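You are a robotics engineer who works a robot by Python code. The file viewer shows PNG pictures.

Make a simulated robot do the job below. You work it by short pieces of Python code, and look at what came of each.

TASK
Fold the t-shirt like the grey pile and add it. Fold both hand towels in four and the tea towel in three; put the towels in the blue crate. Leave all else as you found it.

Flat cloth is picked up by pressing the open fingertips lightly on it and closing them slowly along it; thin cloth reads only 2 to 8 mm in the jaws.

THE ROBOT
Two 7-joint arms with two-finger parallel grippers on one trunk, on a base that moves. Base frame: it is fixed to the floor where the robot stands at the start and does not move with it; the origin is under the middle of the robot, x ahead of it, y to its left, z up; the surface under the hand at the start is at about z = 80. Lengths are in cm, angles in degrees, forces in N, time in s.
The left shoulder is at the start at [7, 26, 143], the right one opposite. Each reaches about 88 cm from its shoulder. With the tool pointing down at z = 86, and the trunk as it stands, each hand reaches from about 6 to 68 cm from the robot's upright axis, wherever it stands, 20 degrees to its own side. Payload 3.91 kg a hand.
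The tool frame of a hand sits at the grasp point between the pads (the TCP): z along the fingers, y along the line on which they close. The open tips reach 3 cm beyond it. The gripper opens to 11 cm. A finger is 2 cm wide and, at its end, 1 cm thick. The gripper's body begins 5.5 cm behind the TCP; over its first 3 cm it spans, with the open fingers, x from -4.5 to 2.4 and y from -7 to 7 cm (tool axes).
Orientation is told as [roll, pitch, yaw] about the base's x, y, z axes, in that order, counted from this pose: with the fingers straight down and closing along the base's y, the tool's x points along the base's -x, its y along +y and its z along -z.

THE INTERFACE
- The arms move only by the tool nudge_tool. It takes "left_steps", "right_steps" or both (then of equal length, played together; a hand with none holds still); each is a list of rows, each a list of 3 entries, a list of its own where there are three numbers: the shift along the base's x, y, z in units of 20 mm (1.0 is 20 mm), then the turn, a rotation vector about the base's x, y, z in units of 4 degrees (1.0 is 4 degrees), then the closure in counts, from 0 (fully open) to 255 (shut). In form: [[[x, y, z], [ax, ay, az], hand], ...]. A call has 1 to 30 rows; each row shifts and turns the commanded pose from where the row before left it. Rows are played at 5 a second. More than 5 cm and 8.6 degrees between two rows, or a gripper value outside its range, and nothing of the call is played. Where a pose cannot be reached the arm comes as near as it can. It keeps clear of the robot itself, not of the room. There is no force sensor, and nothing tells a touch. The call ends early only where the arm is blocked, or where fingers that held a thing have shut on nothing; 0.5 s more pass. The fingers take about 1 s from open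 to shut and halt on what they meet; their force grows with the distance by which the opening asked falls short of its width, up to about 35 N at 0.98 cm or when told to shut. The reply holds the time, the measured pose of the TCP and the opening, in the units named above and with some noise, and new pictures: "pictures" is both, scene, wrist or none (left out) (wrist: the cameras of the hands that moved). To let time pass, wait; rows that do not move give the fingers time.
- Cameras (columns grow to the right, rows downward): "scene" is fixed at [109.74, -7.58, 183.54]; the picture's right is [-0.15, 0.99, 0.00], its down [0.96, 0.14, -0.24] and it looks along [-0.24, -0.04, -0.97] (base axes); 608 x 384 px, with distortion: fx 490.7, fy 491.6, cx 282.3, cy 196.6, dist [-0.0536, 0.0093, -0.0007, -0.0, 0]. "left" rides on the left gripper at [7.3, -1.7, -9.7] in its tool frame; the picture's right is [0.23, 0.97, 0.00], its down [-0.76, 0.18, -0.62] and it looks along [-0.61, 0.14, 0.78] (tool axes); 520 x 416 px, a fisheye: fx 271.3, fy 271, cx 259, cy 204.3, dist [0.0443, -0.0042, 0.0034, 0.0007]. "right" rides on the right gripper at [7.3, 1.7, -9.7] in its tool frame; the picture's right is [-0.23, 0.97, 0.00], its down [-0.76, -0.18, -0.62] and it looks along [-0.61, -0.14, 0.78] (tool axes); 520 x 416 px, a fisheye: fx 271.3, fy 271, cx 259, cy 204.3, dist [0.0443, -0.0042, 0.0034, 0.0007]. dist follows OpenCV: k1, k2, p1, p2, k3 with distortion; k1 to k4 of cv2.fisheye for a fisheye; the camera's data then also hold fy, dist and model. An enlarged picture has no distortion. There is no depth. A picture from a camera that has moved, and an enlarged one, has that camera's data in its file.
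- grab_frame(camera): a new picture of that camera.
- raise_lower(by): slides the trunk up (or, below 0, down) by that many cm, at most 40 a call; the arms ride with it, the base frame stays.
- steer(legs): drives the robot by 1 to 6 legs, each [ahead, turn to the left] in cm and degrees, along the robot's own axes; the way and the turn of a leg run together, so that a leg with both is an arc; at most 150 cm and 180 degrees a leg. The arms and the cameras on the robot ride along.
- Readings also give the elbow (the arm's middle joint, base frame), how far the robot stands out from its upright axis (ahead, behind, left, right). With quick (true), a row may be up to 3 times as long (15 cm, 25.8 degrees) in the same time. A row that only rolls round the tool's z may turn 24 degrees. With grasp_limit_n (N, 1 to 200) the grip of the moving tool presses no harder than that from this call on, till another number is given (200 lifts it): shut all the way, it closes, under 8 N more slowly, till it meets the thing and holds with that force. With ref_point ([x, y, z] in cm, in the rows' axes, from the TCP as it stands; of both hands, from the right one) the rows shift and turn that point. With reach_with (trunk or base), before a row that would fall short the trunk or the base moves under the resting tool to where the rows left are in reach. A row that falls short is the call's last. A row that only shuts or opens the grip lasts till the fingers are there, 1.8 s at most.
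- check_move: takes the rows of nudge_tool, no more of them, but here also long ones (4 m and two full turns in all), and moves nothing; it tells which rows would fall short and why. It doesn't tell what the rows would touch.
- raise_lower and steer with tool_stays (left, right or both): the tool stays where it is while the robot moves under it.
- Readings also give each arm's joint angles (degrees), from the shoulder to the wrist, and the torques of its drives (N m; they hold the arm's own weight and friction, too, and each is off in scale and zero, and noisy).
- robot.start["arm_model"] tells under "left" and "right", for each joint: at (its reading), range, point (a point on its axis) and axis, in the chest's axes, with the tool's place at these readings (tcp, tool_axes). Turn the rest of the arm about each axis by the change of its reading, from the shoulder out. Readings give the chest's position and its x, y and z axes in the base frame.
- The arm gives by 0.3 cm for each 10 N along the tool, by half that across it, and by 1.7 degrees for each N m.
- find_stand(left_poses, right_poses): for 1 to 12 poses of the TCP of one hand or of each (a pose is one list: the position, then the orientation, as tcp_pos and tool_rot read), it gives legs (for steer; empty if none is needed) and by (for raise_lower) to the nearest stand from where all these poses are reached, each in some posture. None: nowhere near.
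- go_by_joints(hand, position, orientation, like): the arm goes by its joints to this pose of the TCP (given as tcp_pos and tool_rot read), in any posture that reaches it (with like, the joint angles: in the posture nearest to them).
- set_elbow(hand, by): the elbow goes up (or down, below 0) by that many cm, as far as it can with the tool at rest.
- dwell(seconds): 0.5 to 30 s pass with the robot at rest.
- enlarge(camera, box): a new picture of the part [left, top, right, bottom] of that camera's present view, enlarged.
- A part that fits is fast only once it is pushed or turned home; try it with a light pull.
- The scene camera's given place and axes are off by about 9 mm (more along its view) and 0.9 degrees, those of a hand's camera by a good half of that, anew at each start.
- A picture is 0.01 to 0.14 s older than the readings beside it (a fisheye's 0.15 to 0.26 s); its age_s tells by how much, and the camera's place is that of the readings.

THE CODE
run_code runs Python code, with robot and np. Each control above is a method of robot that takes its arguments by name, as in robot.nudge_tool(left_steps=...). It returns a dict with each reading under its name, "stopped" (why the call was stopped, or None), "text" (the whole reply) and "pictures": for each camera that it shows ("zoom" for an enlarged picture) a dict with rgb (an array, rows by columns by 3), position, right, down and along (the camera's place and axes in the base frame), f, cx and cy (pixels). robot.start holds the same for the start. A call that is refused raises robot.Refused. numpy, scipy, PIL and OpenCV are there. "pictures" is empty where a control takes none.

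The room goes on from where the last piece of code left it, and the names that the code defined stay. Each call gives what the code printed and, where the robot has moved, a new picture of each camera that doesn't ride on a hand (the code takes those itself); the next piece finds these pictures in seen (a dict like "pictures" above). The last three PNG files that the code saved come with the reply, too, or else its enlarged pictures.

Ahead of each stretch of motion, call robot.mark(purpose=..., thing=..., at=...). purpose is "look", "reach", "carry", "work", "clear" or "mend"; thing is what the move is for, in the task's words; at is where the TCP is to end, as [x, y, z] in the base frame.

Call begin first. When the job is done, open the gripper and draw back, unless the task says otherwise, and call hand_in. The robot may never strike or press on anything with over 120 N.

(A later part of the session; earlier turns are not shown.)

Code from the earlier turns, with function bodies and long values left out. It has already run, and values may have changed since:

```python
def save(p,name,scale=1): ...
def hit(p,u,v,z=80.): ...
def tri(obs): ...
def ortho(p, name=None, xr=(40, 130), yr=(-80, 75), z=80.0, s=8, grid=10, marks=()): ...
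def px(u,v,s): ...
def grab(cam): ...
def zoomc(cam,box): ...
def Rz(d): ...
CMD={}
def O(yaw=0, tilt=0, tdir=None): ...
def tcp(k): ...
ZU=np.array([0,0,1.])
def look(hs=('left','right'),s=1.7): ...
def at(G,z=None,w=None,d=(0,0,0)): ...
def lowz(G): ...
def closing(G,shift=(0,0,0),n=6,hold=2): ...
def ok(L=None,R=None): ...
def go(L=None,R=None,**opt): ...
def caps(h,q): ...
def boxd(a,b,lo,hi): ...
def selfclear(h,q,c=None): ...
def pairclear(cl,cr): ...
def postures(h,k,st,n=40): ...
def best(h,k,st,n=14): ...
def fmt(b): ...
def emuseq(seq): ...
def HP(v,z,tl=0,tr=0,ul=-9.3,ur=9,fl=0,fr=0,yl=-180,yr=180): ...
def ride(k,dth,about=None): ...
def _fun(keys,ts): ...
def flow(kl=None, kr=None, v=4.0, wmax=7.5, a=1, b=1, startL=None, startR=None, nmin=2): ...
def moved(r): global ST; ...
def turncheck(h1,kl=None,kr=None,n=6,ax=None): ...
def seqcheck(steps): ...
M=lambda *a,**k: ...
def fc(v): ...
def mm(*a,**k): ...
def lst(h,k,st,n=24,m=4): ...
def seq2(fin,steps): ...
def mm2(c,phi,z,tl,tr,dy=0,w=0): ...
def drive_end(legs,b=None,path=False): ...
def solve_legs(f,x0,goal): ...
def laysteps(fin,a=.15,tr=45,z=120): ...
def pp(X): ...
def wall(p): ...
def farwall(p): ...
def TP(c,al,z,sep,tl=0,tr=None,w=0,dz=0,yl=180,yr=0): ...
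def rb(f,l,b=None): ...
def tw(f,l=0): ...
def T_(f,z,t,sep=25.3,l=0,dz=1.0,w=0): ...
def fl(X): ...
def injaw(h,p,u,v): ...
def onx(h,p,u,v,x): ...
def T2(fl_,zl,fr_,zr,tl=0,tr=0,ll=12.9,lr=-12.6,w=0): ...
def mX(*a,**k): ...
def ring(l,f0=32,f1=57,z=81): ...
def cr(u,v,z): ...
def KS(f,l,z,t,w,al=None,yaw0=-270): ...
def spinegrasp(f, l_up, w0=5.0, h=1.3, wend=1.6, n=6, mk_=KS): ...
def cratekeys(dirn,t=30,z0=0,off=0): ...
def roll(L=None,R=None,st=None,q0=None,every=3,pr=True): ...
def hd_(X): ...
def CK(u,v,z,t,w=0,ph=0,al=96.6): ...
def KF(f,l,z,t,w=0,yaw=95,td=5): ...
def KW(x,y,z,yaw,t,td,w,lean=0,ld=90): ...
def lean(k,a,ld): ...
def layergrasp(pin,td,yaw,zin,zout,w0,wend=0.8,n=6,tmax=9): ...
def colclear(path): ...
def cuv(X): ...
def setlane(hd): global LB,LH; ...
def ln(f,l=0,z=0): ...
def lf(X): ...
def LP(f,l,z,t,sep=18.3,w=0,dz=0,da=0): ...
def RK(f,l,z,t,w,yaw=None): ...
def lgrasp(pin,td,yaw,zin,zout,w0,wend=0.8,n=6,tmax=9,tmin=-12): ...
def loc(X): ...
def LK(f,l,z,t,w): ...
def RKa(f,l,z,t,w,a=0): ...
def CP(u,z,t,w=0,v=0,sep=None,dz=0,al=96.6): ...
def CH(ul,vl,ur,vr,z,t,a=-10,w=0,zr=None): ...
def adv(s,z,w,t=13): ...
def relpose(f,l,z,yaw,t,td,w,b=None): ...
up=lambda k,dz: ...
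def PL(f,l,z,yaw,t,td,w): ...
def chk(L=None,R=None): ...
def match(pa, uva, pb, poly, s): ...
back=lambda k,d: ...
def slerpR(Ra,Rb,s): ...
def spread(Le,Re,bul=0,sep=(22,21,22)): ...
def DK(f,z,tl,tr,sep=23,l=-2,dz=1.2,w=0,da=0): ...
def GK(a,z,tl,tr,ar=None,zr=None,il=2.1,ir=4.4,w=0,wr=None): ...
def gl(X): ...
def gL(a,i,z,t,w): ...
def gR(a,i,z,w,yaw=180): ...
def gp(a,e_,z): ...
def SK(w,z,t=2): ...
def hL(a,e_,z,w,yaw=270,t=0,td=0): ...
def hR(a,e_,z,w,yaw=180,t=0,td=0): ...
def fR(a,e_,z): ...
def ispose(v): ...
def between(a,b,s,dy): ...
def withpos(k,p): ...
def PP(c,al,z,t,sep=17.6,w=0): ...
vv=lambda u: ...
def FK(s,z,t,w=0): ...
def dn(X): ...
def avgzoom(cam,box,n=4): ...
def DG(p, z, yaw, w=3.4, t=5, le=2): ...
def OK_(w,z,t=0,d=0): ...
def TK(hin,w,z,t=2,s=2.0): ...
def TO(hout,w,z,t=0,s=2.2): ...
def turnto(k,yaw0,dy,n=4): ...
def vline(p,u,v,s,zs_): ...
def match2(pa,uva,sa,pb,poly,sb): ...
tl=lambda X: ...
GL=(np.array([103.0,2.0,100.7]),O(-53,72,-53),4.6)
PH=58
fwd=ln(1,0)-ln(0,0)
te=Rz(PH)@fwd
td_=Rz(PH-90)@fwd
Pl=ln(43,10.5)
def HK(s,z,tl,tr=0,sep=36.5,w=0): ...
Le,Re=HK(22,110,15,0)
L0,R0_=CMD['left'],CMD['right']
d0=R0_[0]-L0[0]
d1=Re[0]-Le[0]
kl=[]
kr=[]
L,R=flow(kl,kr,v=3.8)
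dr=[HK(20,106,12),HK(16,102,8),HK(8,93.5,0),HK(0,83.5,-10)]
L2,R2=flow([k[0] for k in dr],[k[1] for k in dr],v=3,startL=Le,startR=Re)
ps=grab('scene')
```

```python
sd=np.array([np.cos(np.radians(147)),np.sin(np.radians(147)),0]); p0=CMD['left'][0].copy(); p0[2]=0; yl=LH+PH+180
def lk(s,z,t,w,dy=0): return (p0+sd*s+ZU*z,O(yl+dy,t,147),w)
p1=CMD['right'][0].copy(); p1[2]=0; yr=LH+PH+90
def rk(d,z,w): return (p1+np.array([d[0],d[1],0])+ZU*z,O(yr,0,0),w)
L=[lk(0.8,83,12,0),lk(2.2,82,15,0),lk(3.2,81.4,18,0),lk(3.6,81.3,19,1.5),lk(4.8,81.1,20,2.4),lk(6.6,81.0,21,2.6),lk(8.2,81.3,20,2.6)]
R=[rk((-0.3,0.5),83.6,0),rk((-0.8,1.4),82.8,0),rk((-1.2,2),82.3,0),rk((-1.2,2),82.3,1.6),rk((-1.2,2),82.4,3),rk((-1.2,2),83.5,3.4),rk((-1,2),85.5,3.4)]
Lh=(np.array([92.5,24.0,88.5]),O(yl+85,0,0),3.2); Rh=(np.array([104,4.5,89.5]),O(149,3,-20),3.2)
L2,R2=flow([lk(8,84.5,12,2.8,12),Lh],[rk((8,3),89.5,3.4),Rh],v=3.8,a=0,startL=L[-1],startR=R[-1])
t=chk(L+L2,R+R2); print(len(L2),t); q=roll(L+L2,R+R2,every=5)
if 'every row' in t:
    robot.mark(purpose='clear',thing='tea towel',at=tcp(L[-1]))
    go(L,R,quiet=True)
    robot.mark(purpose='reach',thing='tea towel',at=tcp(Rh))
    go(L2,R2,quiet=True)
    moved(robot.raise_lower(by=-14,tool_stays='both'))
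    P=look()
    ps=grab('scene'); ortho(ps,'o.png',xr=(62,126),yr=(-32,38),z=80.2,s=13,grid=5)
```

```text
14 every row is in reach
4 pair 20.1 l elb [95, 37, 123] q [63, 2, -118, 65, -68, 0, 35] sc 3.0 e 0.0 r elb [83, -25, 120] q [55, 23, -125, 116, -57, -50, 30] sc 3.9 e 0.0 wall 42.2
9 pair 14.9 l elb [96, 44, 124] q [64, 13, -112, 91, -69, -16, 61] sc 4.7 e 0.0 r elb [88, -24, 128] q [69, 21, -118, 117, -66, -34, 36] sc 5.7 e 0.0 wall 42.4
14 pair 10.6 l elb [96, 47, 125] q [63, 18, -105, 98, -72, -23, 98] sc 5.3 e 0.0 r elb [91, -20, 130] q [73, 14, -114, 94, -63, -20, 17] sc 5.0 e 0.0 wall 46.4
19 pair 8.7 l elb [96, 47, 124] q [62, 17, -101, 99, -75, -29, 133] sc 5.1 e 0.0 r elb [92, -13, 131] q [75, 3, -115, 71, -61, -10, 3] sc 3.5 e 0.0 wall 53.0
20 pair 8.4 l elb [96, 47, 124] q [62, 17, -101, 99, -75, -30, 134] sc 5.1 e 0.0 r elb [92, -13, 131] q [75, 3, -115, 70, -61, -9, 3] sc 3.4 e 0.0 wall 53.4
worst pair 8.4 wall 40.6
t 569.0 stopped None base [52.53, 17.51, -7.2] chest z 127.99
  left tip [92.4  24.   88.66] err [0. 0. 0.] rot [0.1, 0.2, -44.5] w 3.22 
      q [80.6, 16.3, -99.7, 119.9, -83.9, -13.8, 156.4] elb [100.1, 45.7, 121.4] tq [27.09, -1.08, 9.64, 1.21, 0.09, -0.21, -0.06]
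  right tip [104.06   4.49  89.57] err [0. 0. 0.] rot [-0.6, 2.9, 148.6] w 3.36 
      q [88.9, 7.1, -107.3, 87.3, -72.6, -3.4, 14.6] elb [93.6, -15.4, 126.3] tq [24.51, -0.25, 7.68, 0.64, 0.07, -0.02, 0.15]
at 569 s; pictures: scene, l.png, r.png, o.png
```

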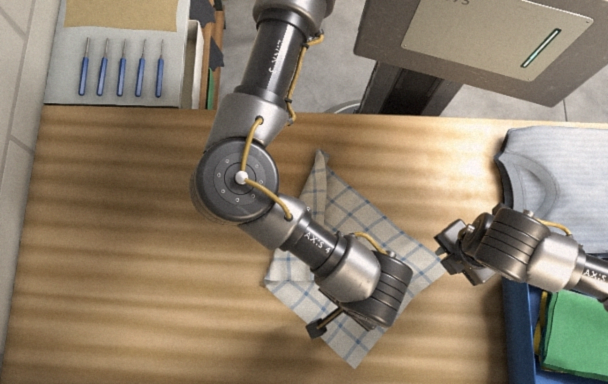

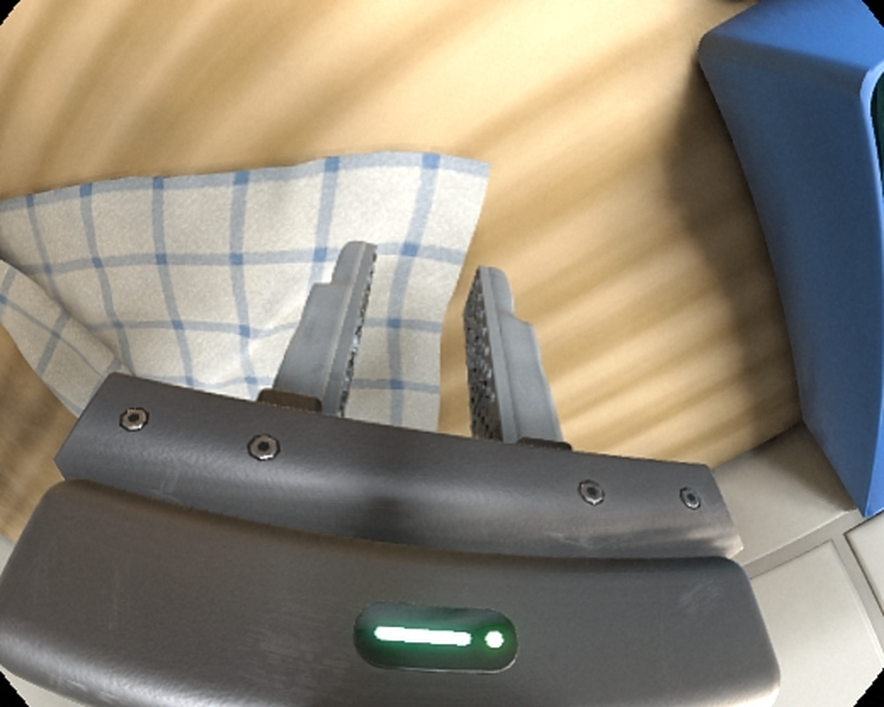

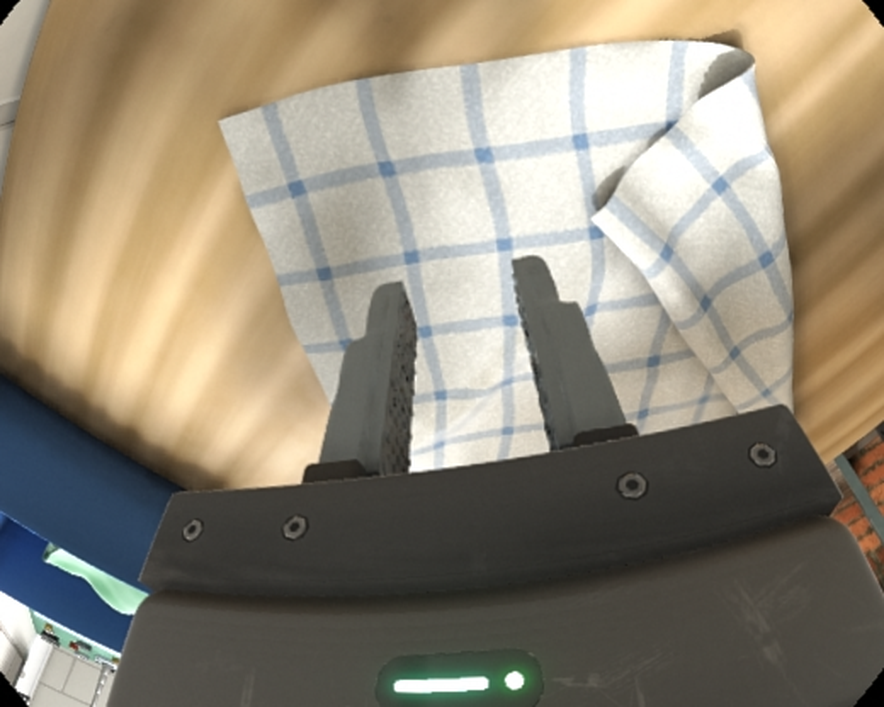

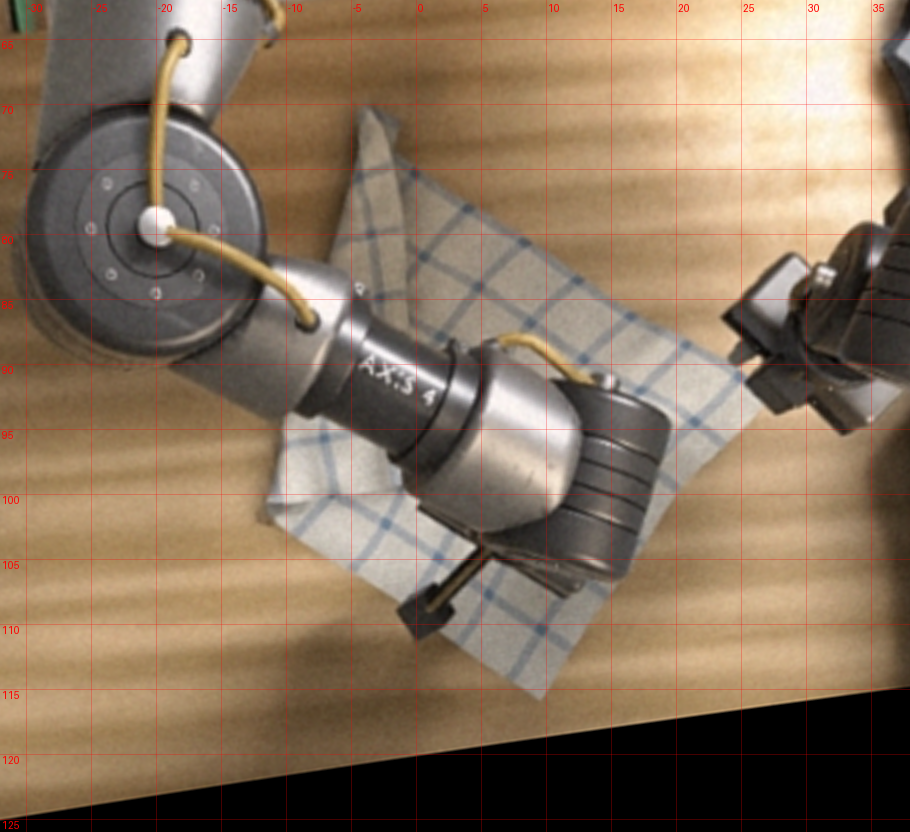

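```python
pl,pr=P['left'],P['right']
H=lambda p,u,v,z=80.2:hit(p,*px(u,v,1.7),z)
T2=H(pl,489,163); S2=H(pr,219,122); print('T2',np.round(T2,1),'S2',np.round(S2,1),'width',np.linalg.norm(T2-S2))
print('short edge L',[np.round(H(pl,u,v),1) for u,v in[(478,220),(466,260),(441,340)]],'hem',[np.round(H(pl,u,v),1) for u,v in[(431,153),(333,157),(242,171),(160,177),(87,184),(30,194)]])
print('short edge R',[np.round(H(pr,u,v),1) for u,v in[(248,200),(278,283)]],'long',[np.round(H(pr,u,v),1) for u,v in[(268,105),(362,80),(470,65),(578,49),(680,42)]],'S1',np.round(H(pr,591,218,81),1),'fold',np.round(H(pr,752,58,81),1),np.round(H(pr,672,125,81),1),np.round(H(pr,606,205,81),1))
```

```text
T2 [92.5 27.3 80.2] S2 [116.1   9.6  80.2] width 29.45682830158665
short edge L [array([94.8, 25.4, 80.2]), array([96.5, 23.8, 80.2]), array([100.3,  19.9,  80.2])] hem [array([90.7, 25.2, 80.2]), array([88.4, 21.2, 80.2]), array([86.2, 17. , 80.2]), array([83.5, 13. , 80.2]), array([80.6,  8.8, 80.2]), array([78. ,  4.7, 80.2])]
short edge R [array([112.4,  11.9,  80.2]), array([108.2,  14.8,  80.2])] long [array([114.5,   7.3,  80.2]), array([111.8,   3.3,  80.2]), array([108.8,  -0.6,  80.2]), array([106.2,  -4.9,  80.2]), array([103.4,  -9.1,  80.2])] S1 [99.5 -0.1 81. ] fold [100.9 -11.7  81. ] [100.7  -6.2  81. ] [99.6 -1.1 81. ]
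at 569 s; pictures: none, as the robot has not moved
```

```python
uv_=lambda a:np.array([np.cos(np.radians(a)),np.sin(np.radians(a)),0])
hvL=uv_(-127); hvR=uv_(-124); W0=2.8
QL=(np.array([94.3,25.85,0])+hvL*(0.9+W0/2)+ZU*79.92,O(-37,0,0),W0)
QR=(np.array([113.95,10.75,0])+hvR*(0.9+W0/2)+ZU*79.92,O(146,0,0),W0)
L,R=flow([at(QL,84),QL],[at(QR,84),QR],v=3.0)
L+=[QL];R+=[QR]
t=chk(L,R); print(len(L),t); q=roll(L,R,every=4)
```

```text
8 every row is in reach
3 pair 5.8 l elb [100, 46, 119] q [78, 16, -103, 115, -80, -18, 157] sc 5.3 e 0.0 r elb [94, -4, 123] q [84, -10, -115, 44, -68, 12, -5] sc 1.5 e 0.0 wall 61.7
7 pair 5.2 l elb [99, 46, 116] q [72, 16, -106, 108, -75, -23, 151] sc 5.2 e 0.0 r elb [92, 0, 118] q [76, -17, -124, 27, -64, 19, -11] sc 0.3 e 0.0 wall 66.2
worst pair 5.2 wall 51.2
at 569 s; pictures: scene
```

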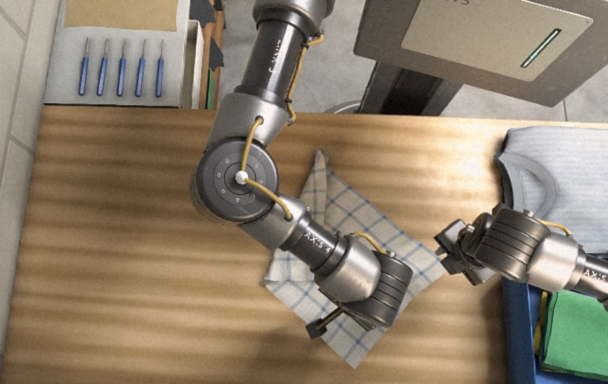

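```python
print(QL, QR, hvL, hvR, len(L), len(R))
print(CMD)
p=grab('scene'); save(p,'s.png') if False else None
```

```text
(array([92.91582545, 24.01313833, 79.92      ]), array([[-0.79863551,  0.60181502,  0.        ],
       [ 0.60181502,  0.79863551,  0.        ],
       [ 0.        ,  0.        , -1.        ]]), 2.8) (array([112.66385632,   8.84321358,  79.92      ]), array([[ 0.82903757, -0.5591929 ,  0.        ],
       [-0.5591929 , -0.82903757,  0.        ],
       [ 0.        ,  0.        , -1.        ]]), 2.8) [-0.60181502 -0.79863551  0.        ] [-0.5591929  -0.82903757  0.        ] 8 8
{'left': (array([92.39620084, 24.00107445, 88.66002285]), array([[-0.7132461 ,  0.70091254, -0.00126639],
       [ 0.70090499,  0.71324509,  0.00369148],
       [ 0.00349065,  0.00174532, -0.99999238]]), 3.2), 'right': (array([104.05591153,   4.48774071,  89.57400621]), array([[ 0.8524577 , -0.52052885,  0.04863718],
       [-0.5203424 , -0.85378003, -0.01741976],
       [ 0.05059294, -0.01045837, -0.9986646 ]]), 3.2)}
at 569 s; pictures: none, as the robot has not moved
```

```python
p=grab('scene')
ortho(p,'o.png',xr=(60,132),yr=(-25,45),z=80.2,s=11,marks=[QL[0],QR[0]])
look()
print(chk(L,R))
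for a,b in zip(L,R): print(np.round(a[0],1),round(a[2],1),np.round(b[0],1),round(b[2],1))
```

```text
every row is in reach
[92.5 24.  88.6] 3.2 [105.    5.   89.5] 3.2
[92.6 24.  88.2] 3.1 [107.6   6.3  88.8] 3.1
[92.8 24.  87. ] 3.0 [110.6   7.8  87.3] 3.0
[92.9 24.  85.2] 2.9 [112.3   8.7  85.4] 2.9
[92.9 24.  83.1] 2.8 [112.7   8.8  83. ] 2.8
[92.9 24.  80.8] 2.8 [112.7   8.8  80.7] 2.8
[92.9 24.  79.9] 2.8 [112.7   8.8  79.9] 2.8
[92.9 24.  79.9] 2.8 [112.7   8.8  79.9] 2.8
at 569 s; pictures: scene, o.png, l.png, r.png
```

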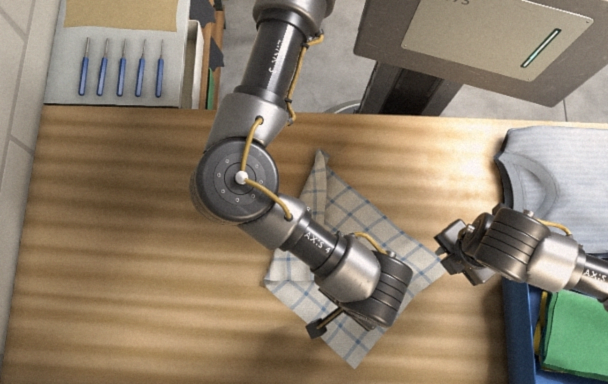

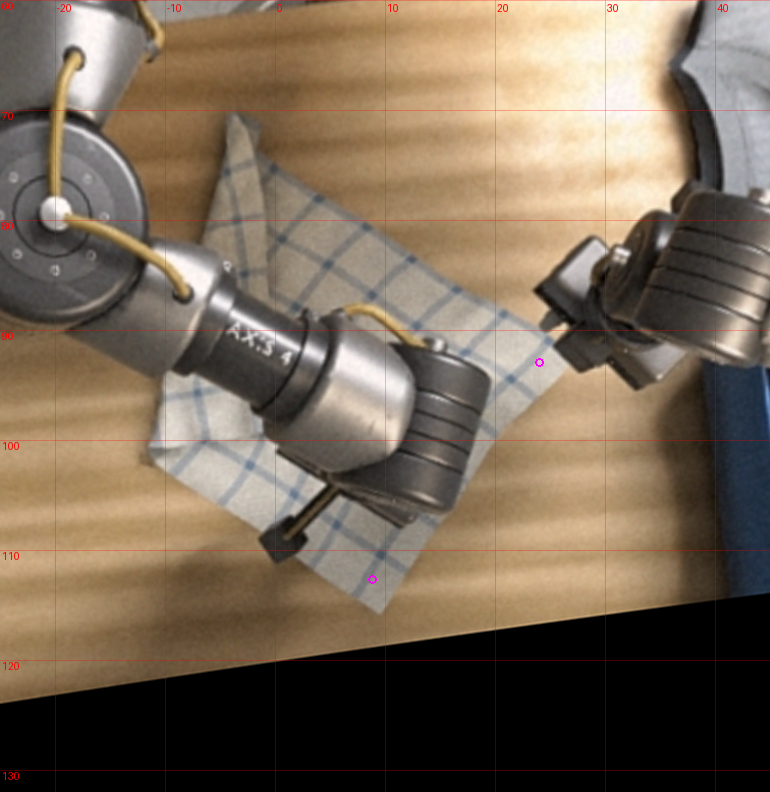

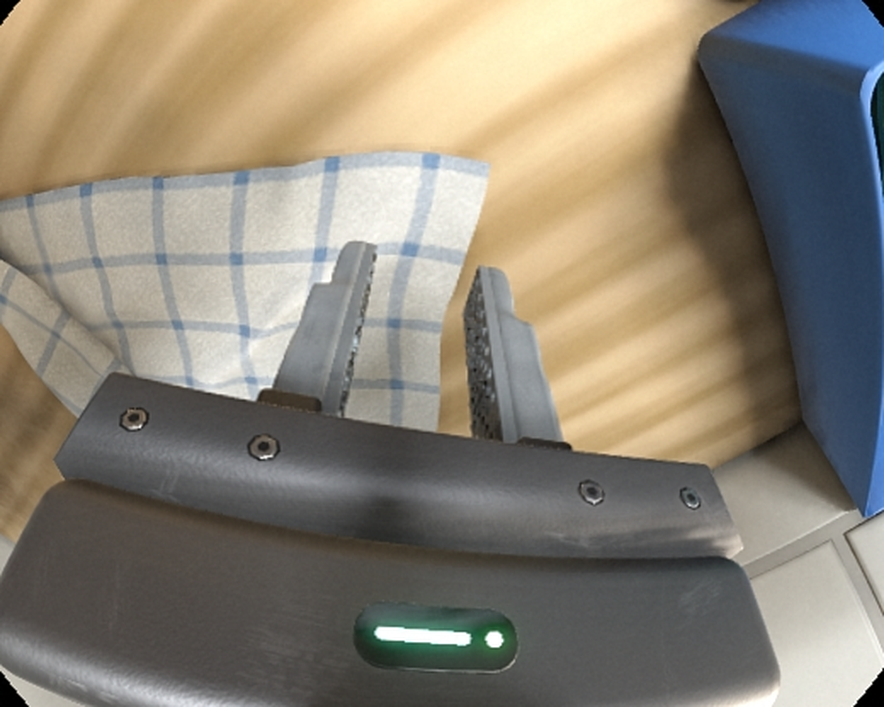

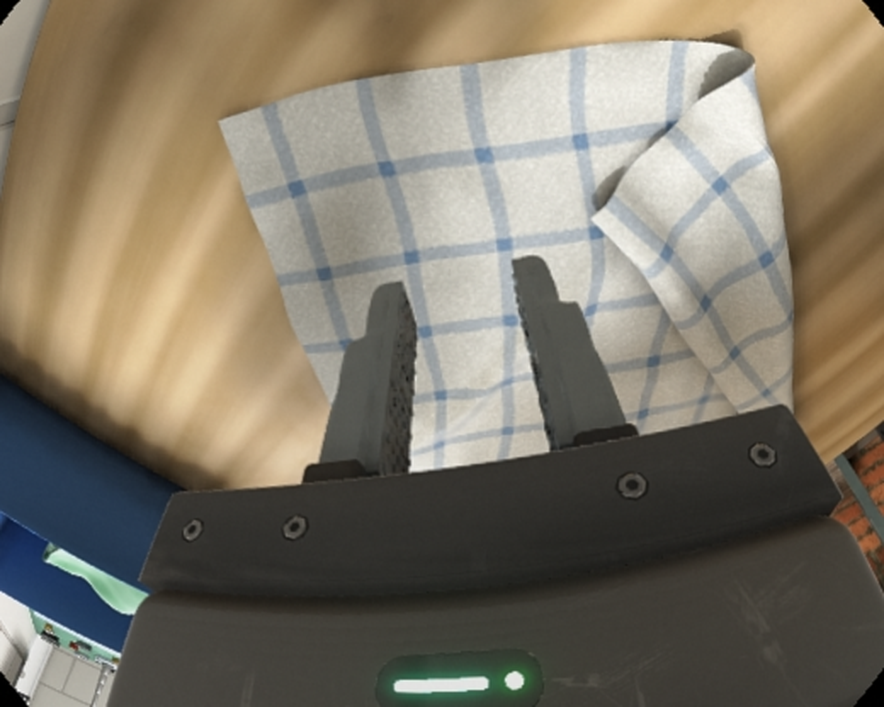

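```python
robot.mark(purpose='reach',thing='tea towel, corners of its short edge',at=[float(x) for x in tcp(QL)])
r=go(L,R)
look()
```

```text
t 571.3 stopped None base [52.53, 17.51, -7.2] chest z 128.06
  left tip [92.88 23.99 80.14] err [-0.03 -0.02  0.22] rot [0.3, -0.3, -37.0] w 2.78 
      q [77.5, 14.0, -114.3, 108.9, -67.8, -20.5, 153.9] elb [99.6, 44.5, 118.7] tq [23.13, -1.64, 6.95, 1.63, 0.3, -0.06, -0.01]
  right tip [112.61   8.91  80.17] err [-0.06  0.07  0.25] rot [0.0, 0.4, 146.1] w 2.76 
      q [77.0, -16.9, -124.8, 28.7, -62.7, 19.4, -9.1] elb [91.8, 0.1, 118.3] tq [22.83, -1.2, 2.69, 0.0, 0.41, -0.09, 0.04]
at 571 s; pictures: scene, l.png, r.png
```

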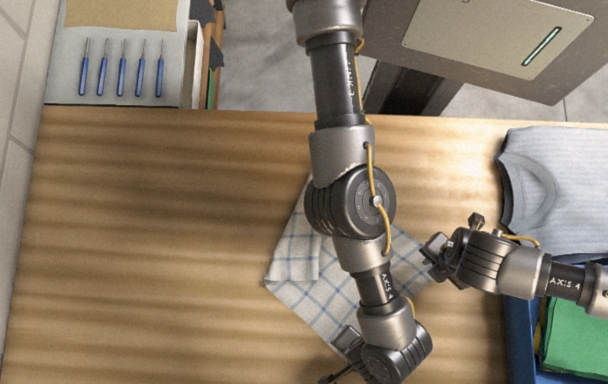

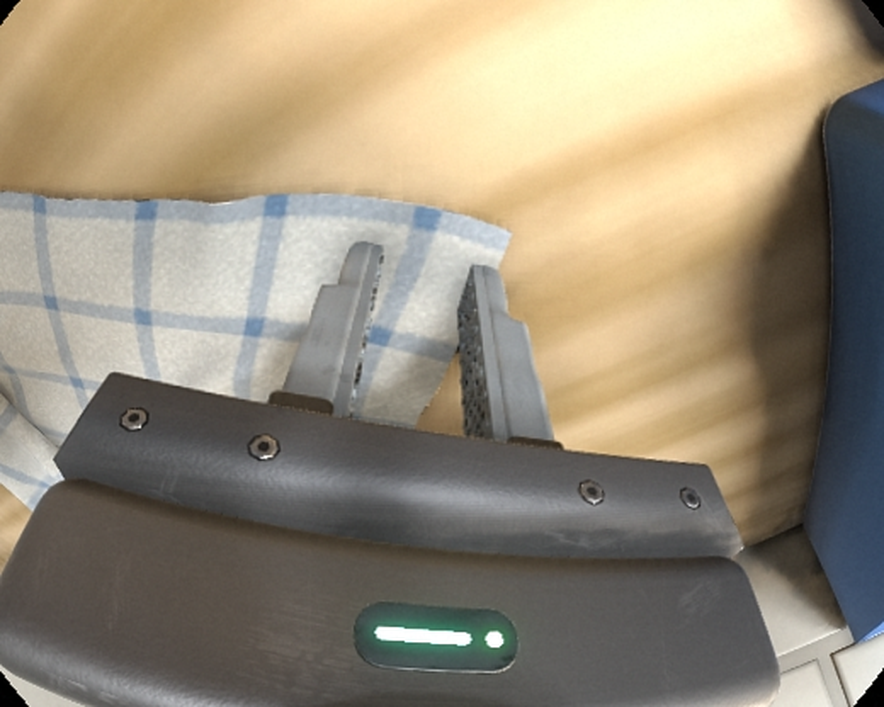

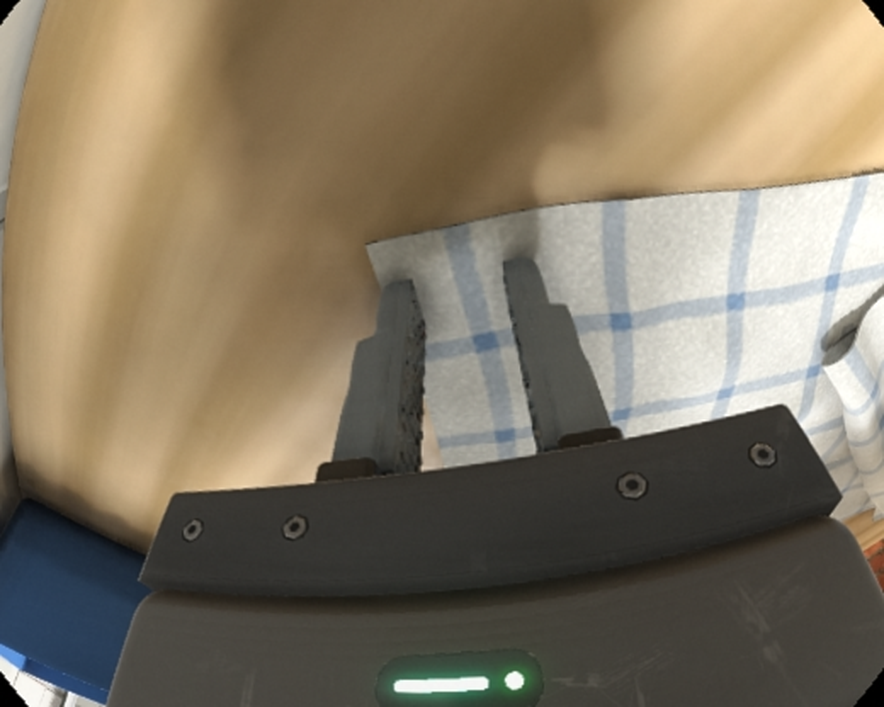

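```python
robot.mark(purpose='work',thing='tea towel, pinch both corners',at=[float(x) for x in tcp(QL)+hvL*1.2])
r=go(closing(QL,hvL*1.2,6,2),closing(QR,hvR*1.2,6,2))
a=zoomc('left',[170,90,340,230]); b=zoomc('right',[190,90,360,230])
save(a,'l.png',1.3); save(b,'r.png',1.3)
```

```text
t 573.0 stopped None base [52.53, 17.51, -7.1] chest z 128.05
  left tip [92.24 23.05 80.15] err [ 0.05 -0.    0.23] rot [0.3, -0.3, -36.8] w 0.14 
      q [77.1, 12.4, -114.0, 109.0, -68.6, -20.8, 155.9] elb [99.6, 43.4, 118.5] tq [21.39, -2.19, 6.76, 2.2, 0.35, 0.13, -0.01]
  right tip [111.99   8.07  80.17] err [0.   0.22 0.25] rot [-0.4, 0.3, 146.2] w 0.19 
      q [78.1, -12.3, -120.2, 37.2, -62.9, 13.7, -7.5] elb [92.6, -2.8, 119.0] tq [23.06, 0.78, 2.59, 0.08, -0.36, -0.27, 0.13]
at 573 s; pictures: scene, l.png, r.png
```

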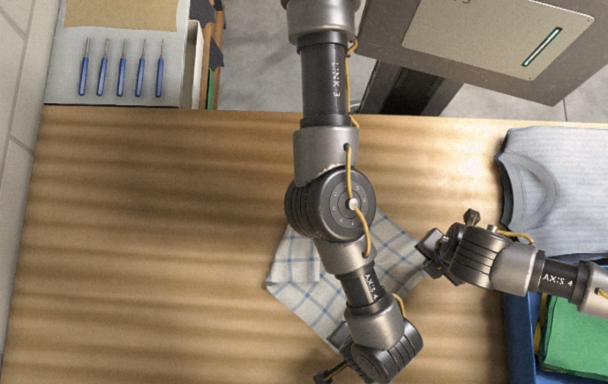

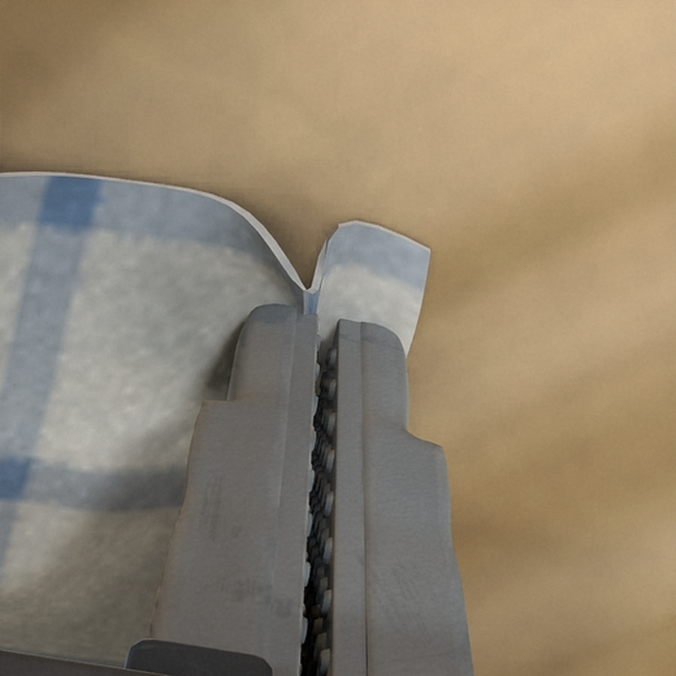

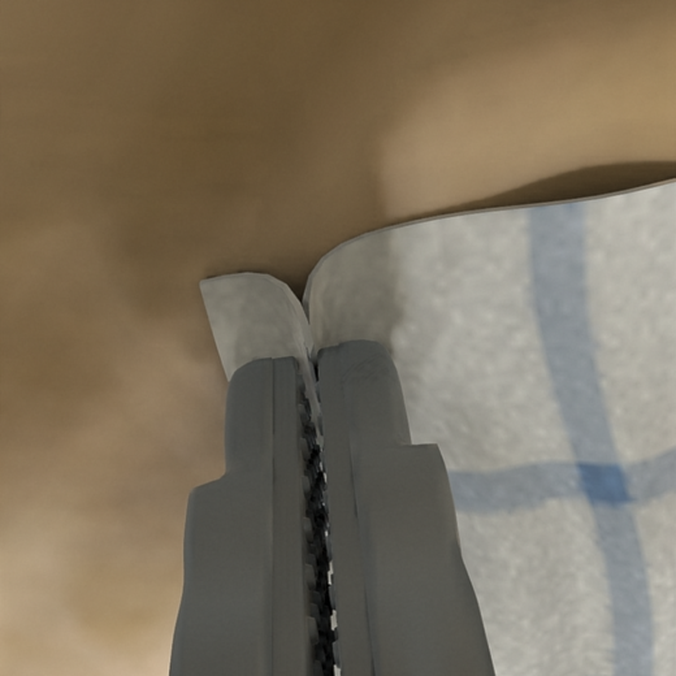

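```python
print(CMD['left'][0],CMD['right'][0],CMD['left'][2],CMD['right'][2], LH)
c0=(CMD['left'][0]+CMD['right'][0])/2; d0=CMD['left'][0]-CMD['right'][0]; al0=np.degrees(np.arctan2(d0[1],d0[0])); print(c0,al0,np.linalg.norm(d0))
SEP=24.9
ks=[TP((101.5,14.6),141.5,86,SEP,0),TP((100.5,12.5),128,99,SEP,8),TP((102.5,11),103,118,SEP,28),TP(ln(55,0),84,134.5,SEP,47)]
L,R=flow([k[0] for k in ks],[k[1] for k in ks],v=3.2,wmax=6)
print(len(L),chk(L,R))
print([round(float(np.linalg.norm(a[0]-b[0])),1) for a,b in zip(L,R)])
print([round(float(a[0][2]),1) for a in L])
print(ln(55,0))
```

```text
[92.19364742 23.05477571 79.92      ] [111.99282484   7.8483685   79.92      ] 0.0 0.0 -7.2
[102.09323613  15.45157211  79.92      ] 142.47457434711364 24.964820186970005
20 every row is in reach
[25.0, 24.9, 24.9, 24.9, 24.9, 24.9, 24.9, 24.9, 24.8, 24.8, 24.8, 24.9, 24.9, 24.8, 24.8, 24.7, 24.8, 24.8, 24.9, 24.9]
[80.7, 82.8, 86.0, 89.0, 92.0, 94.9, 97.9, 100.9, 104.1, 107.2, 110.4, 113.6, 116.7, 119.8, 122.8, 125.8, 128.8, 131.8, 133.8, 134.5]
[107.09630857  10.61667215   0.        ]
at 573 s; pictures: scene
```

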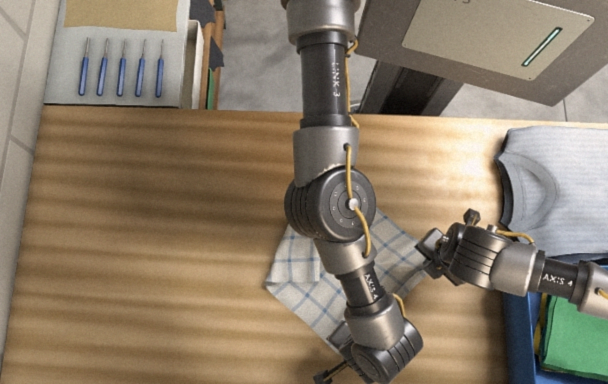

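```python
SEP=24.6
ks=[TP((101.6,14.8),141.5,85,SEP,0),TP((101,13.6),136,92,SEP,3)]
L,R=flow([k[0] for k in ks],[k[1] for k in ks],v=2.6,wmax=6)
robot.mark(purpose='carry',thing='tea towel, lift it by its short edge',at=[float(x) for x in tcp(ks[-1][0])])
r=go(L,R)
look()
```

```text
t 575.2 stopped None base [52.53, 17.51, -7.1] chest z 128.08
  left tip [92.21 22.16 91.9 ] err [ 0.06  0.02 -0.1 ] rot [3.1, 0.1, -43.9] w 0.14 
      q [96.9, 7.4, -114.9, 122.2, -69.0, -7.2, 165.6] elb [100.6, 40.0, 131.3] tq [26.87, 0.84, 9.39, 0.48, -0.15, -0.16, -0.03]
  right tip [109.82   5.07  91.94] err [-0.03  0.01 -0.06] rot [-3.1, 0.2, 136.2] w 0.19 
      q [91.6, 3.8, -108.9, 72.1, -69.6, 6.1, 16.1] elb [94.0, -13.3, 128.1] tq [26.67, 0.52, 7.29, -0.15, 0.28, -0.15, 0.16]
at 576 s; pictures: scene, l.png, r.png
```

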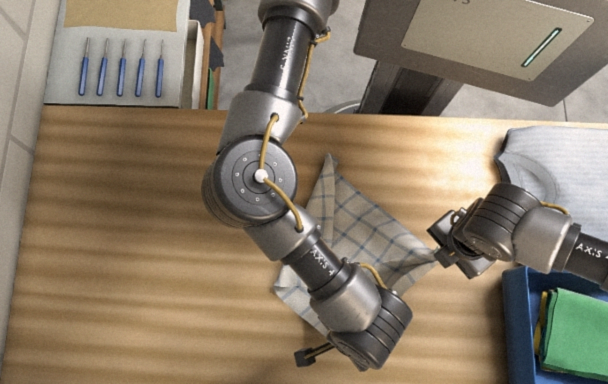

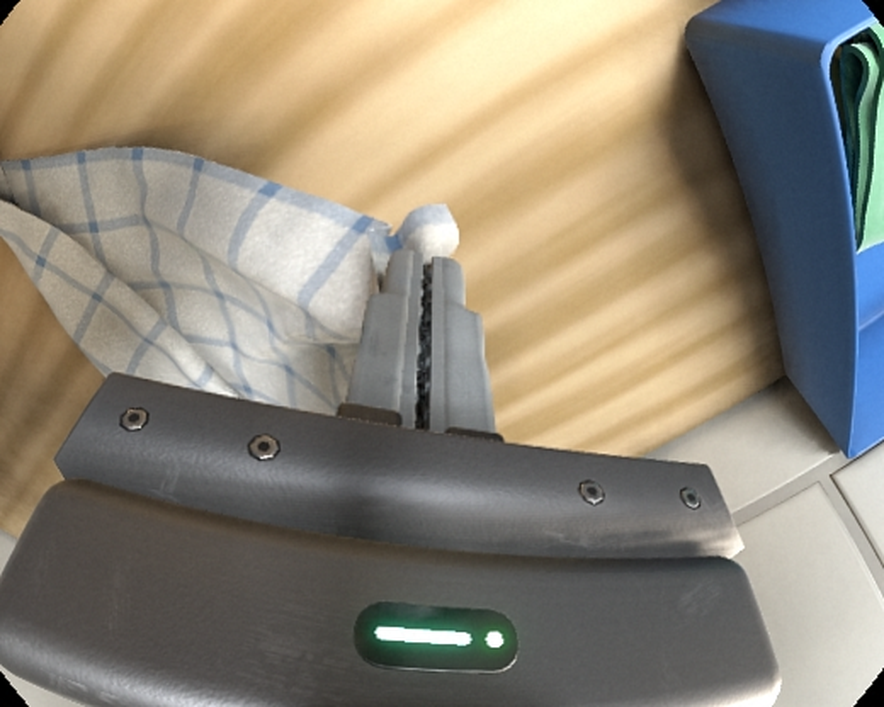

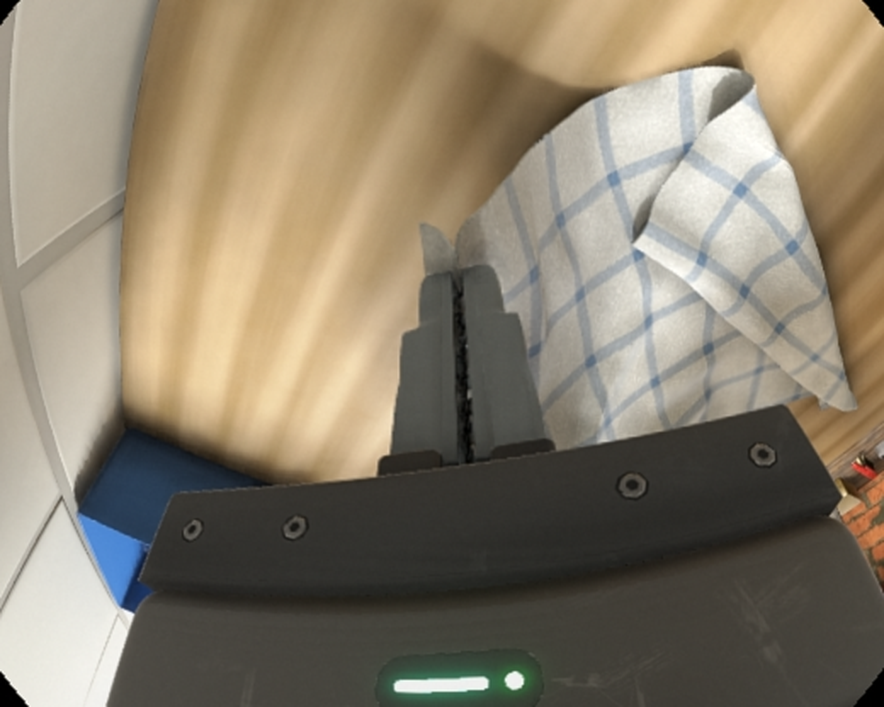

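```python
ks=[TP((100.8,12.2),123,102,SEP,10),TP((102.5,11),103,118,SEP,28),TP(ln(55,0),84,134.5,SEP,47)]
L,R=flow([k[0] for k in ks],[k[1] for k in ks],v=2.8,wmax=5)
print(len(L),chk(L,R))
robot.mark(purpose='carry',thing='tea towel, hang it open',at=[float(x) for x in tcp(ks[-1][0])])
r=go(L,R)
look()
```

```text
18 every row is in reach
t 583.0 stopped None base [52.53, 17.51, -7.2] chest z 128.03
  left tip [108.37  22.8  134.44] err [-0.01 -0.05 -0.06] rot [47.1, -0.4, -96.0] w 0.14 
      q [150.5, 16.0, -111.6, 116.8, -69.1, 3.7, 100.1] elb [83.0, 47.9, 159.8] tq [20.65, 1.43, 6.41, -3.8, -0.29, -0.93, -0.02]
  right tip [105.68  -1.63 134.48] err [-0.13 -0.01 -0.02] rot [-47.2, 0.0, 83.8] w 0.19 
      q [147.3, 18.7, -107.7, 116.6, -72.1, 2.2, 96.0] elb [75.6, -20.8, 158.5] tq [16.89, 0.56, 5.0, -4.93, -0.23, -0.78, 0.23]
at 584 s; pictures: scene, l.png, r.png
```

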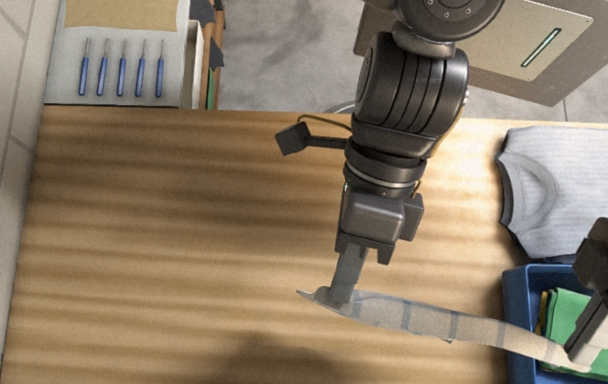

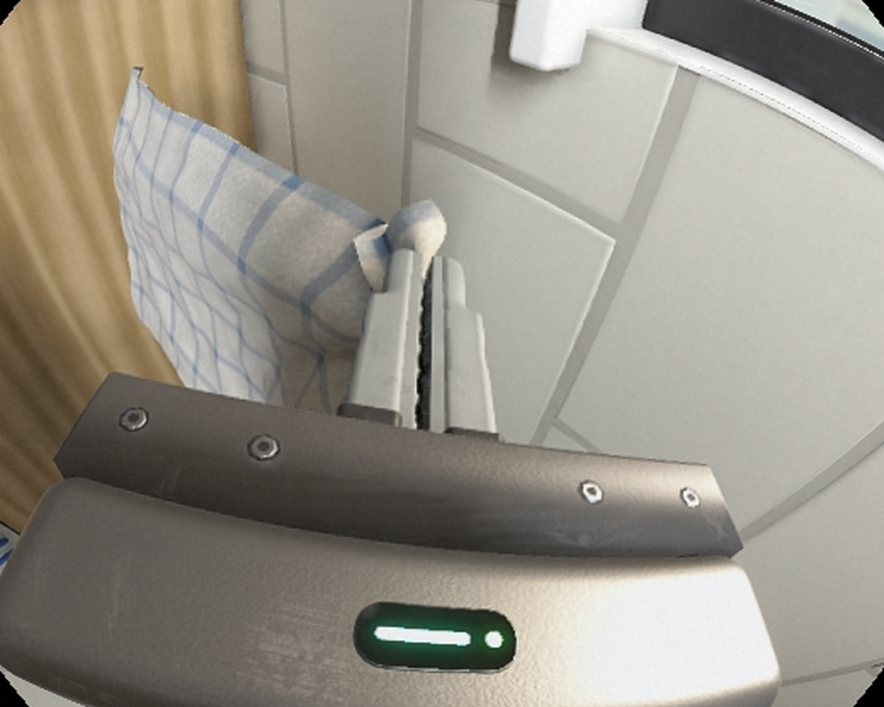

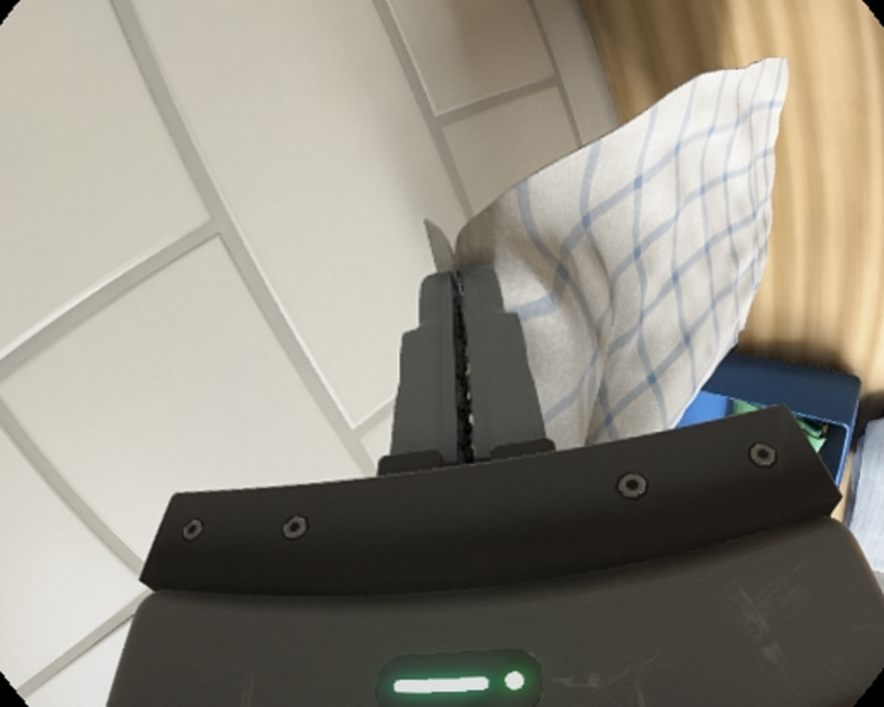

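```python
pl=grab('left'); pr=grab('right'); ps=grab('scene')
a=zoomc('left',[40,20,200,260]); b=zoomc('right',[350,20,510,260])
save(a,'l.png',1.6); save(b,'r.png',1.6)
z=zoomc('scene',[280,250,608,384]); save(z,'z.png',1.6)
print(a['rgb'].shape,b['rgb'].shape)
```

```text
(520, 520, 3) (520, 520, 3)
at 585 s; pictures: l.png, r.png, z.png
```

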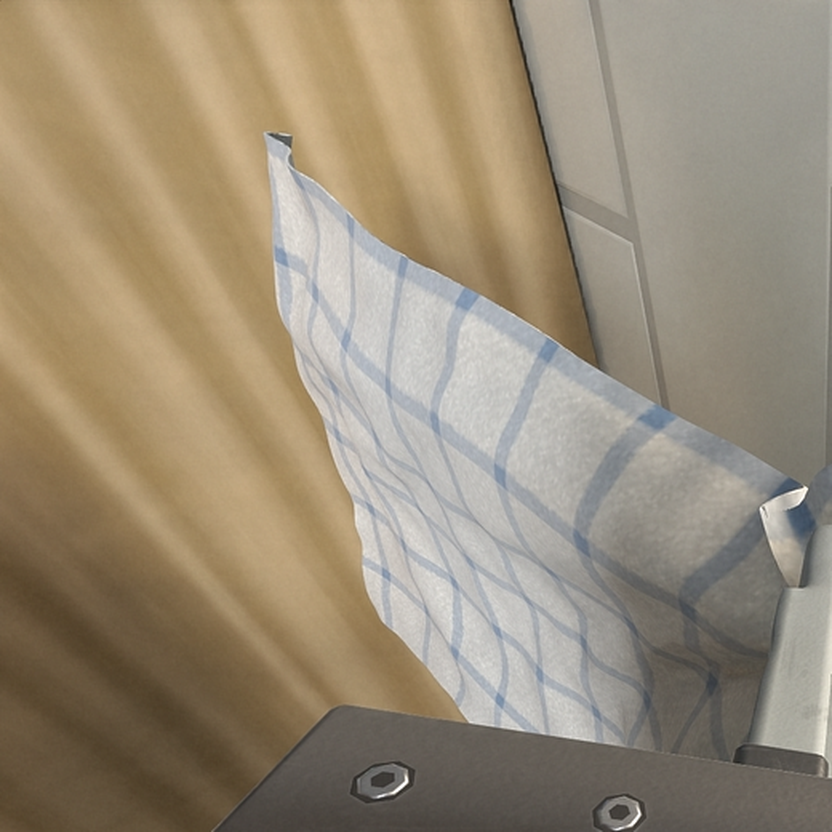

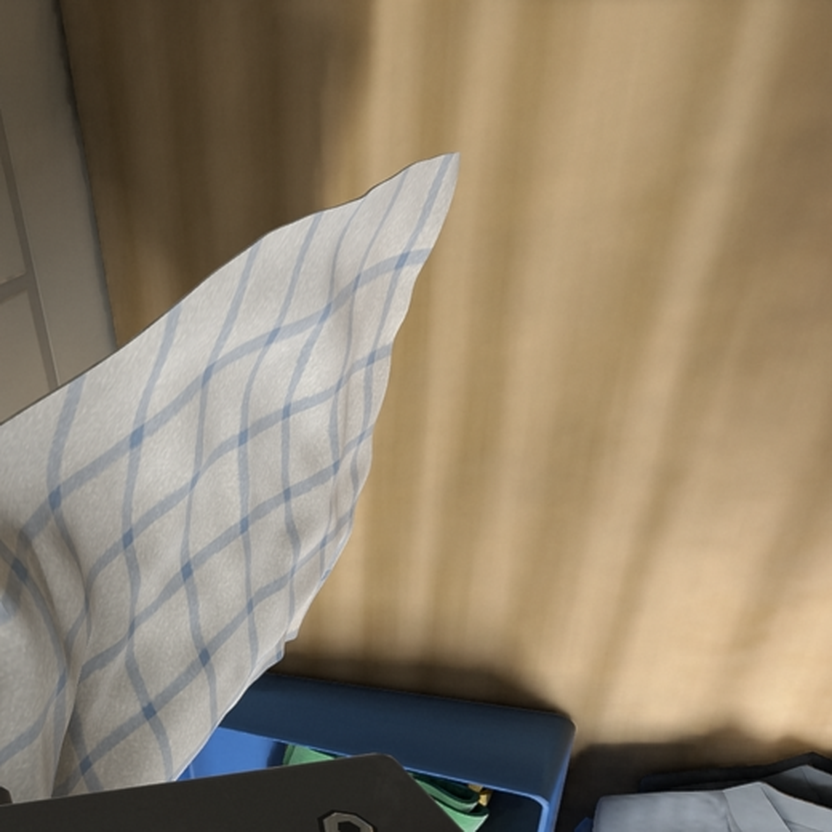

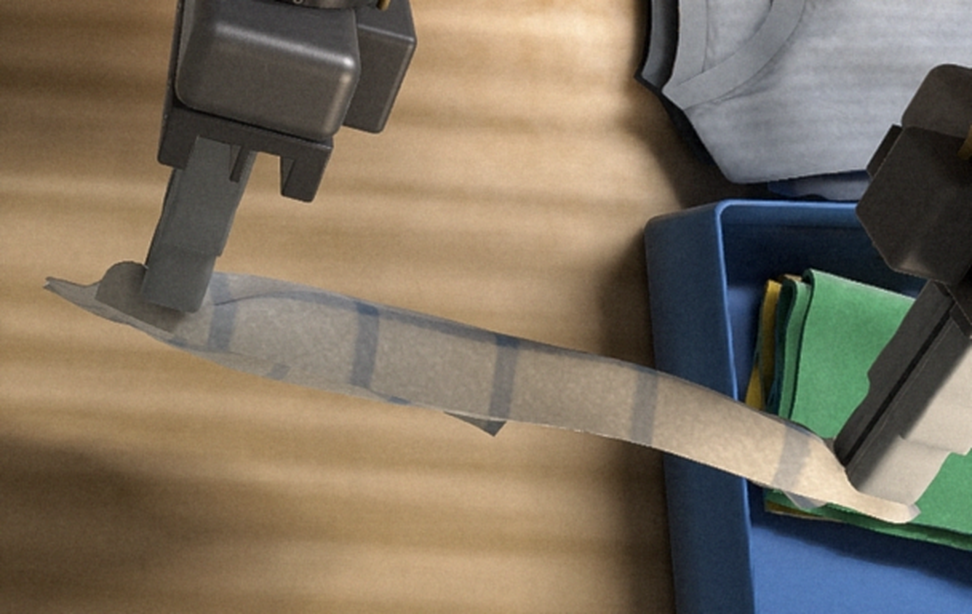

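```python
a2=zoomc('left',[55,20,115,80]); b2=zoomc('right',[400,170,470,240]); z2=zoomc('scene',[420,320,480,360])
save(a2,'l.png',1.3); save(b2,'r.png',1.3); save(z2,'z.png',1.4)
Hr=hit(b,*px(458,153,1.6),z=94); print('right hem corner at z94',Hr,lf(Hr))
for z_ in (92,94,96):
    print(z_,np.round(hit(b,*px(458,153,1.6),z=z_),1),np.round(hit(z,*px(47,283,1.6),z=z_),1),'|',np.round(hit(a,*px(265,133,1.6),z=z_),1),np.round(hit(z,*px(497,435,1.6),z=z_),1))
print(tri([(b,*px(458,153,1.6)),(z,*px(47,283,1.6))]))
print(tri([(a,*px(292,135,1.6)),(z,*px(497,435,1.6))]))
```

```text
right hem corner at z94 [104.09203246  -4.47924129  94.        ] [ 53.9 -15.4  94. ]
92 [104.5  -4.3  92. ] [103.4  -4.6  92. ] | [108.4  23.7  92. ] [108.5  24.7  92. ]
94 [104.1  -4.5  94. ] [103.6  -4.7  94. ] | [108.  24.  94.] [108.5  24.   94. ]
96 [103.7  -4.6  96. ] [103.7  -4.8  96. ] | [107.6  24.3  96. ] [108.5  23.3  96. ]
(array([103.6814741 ,  -4.71227878,  96.19802977]), [np.float64(0.06023541069336852), np.float64(0.06023541069336411)])
(array([108.7144172 ,  23.97722905,  94.45822491]), [np.float64(0.22282747471489697), np.float64(0.22282747471489694)])
at 585 s; pictures: l.png, r.png, z.png
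```

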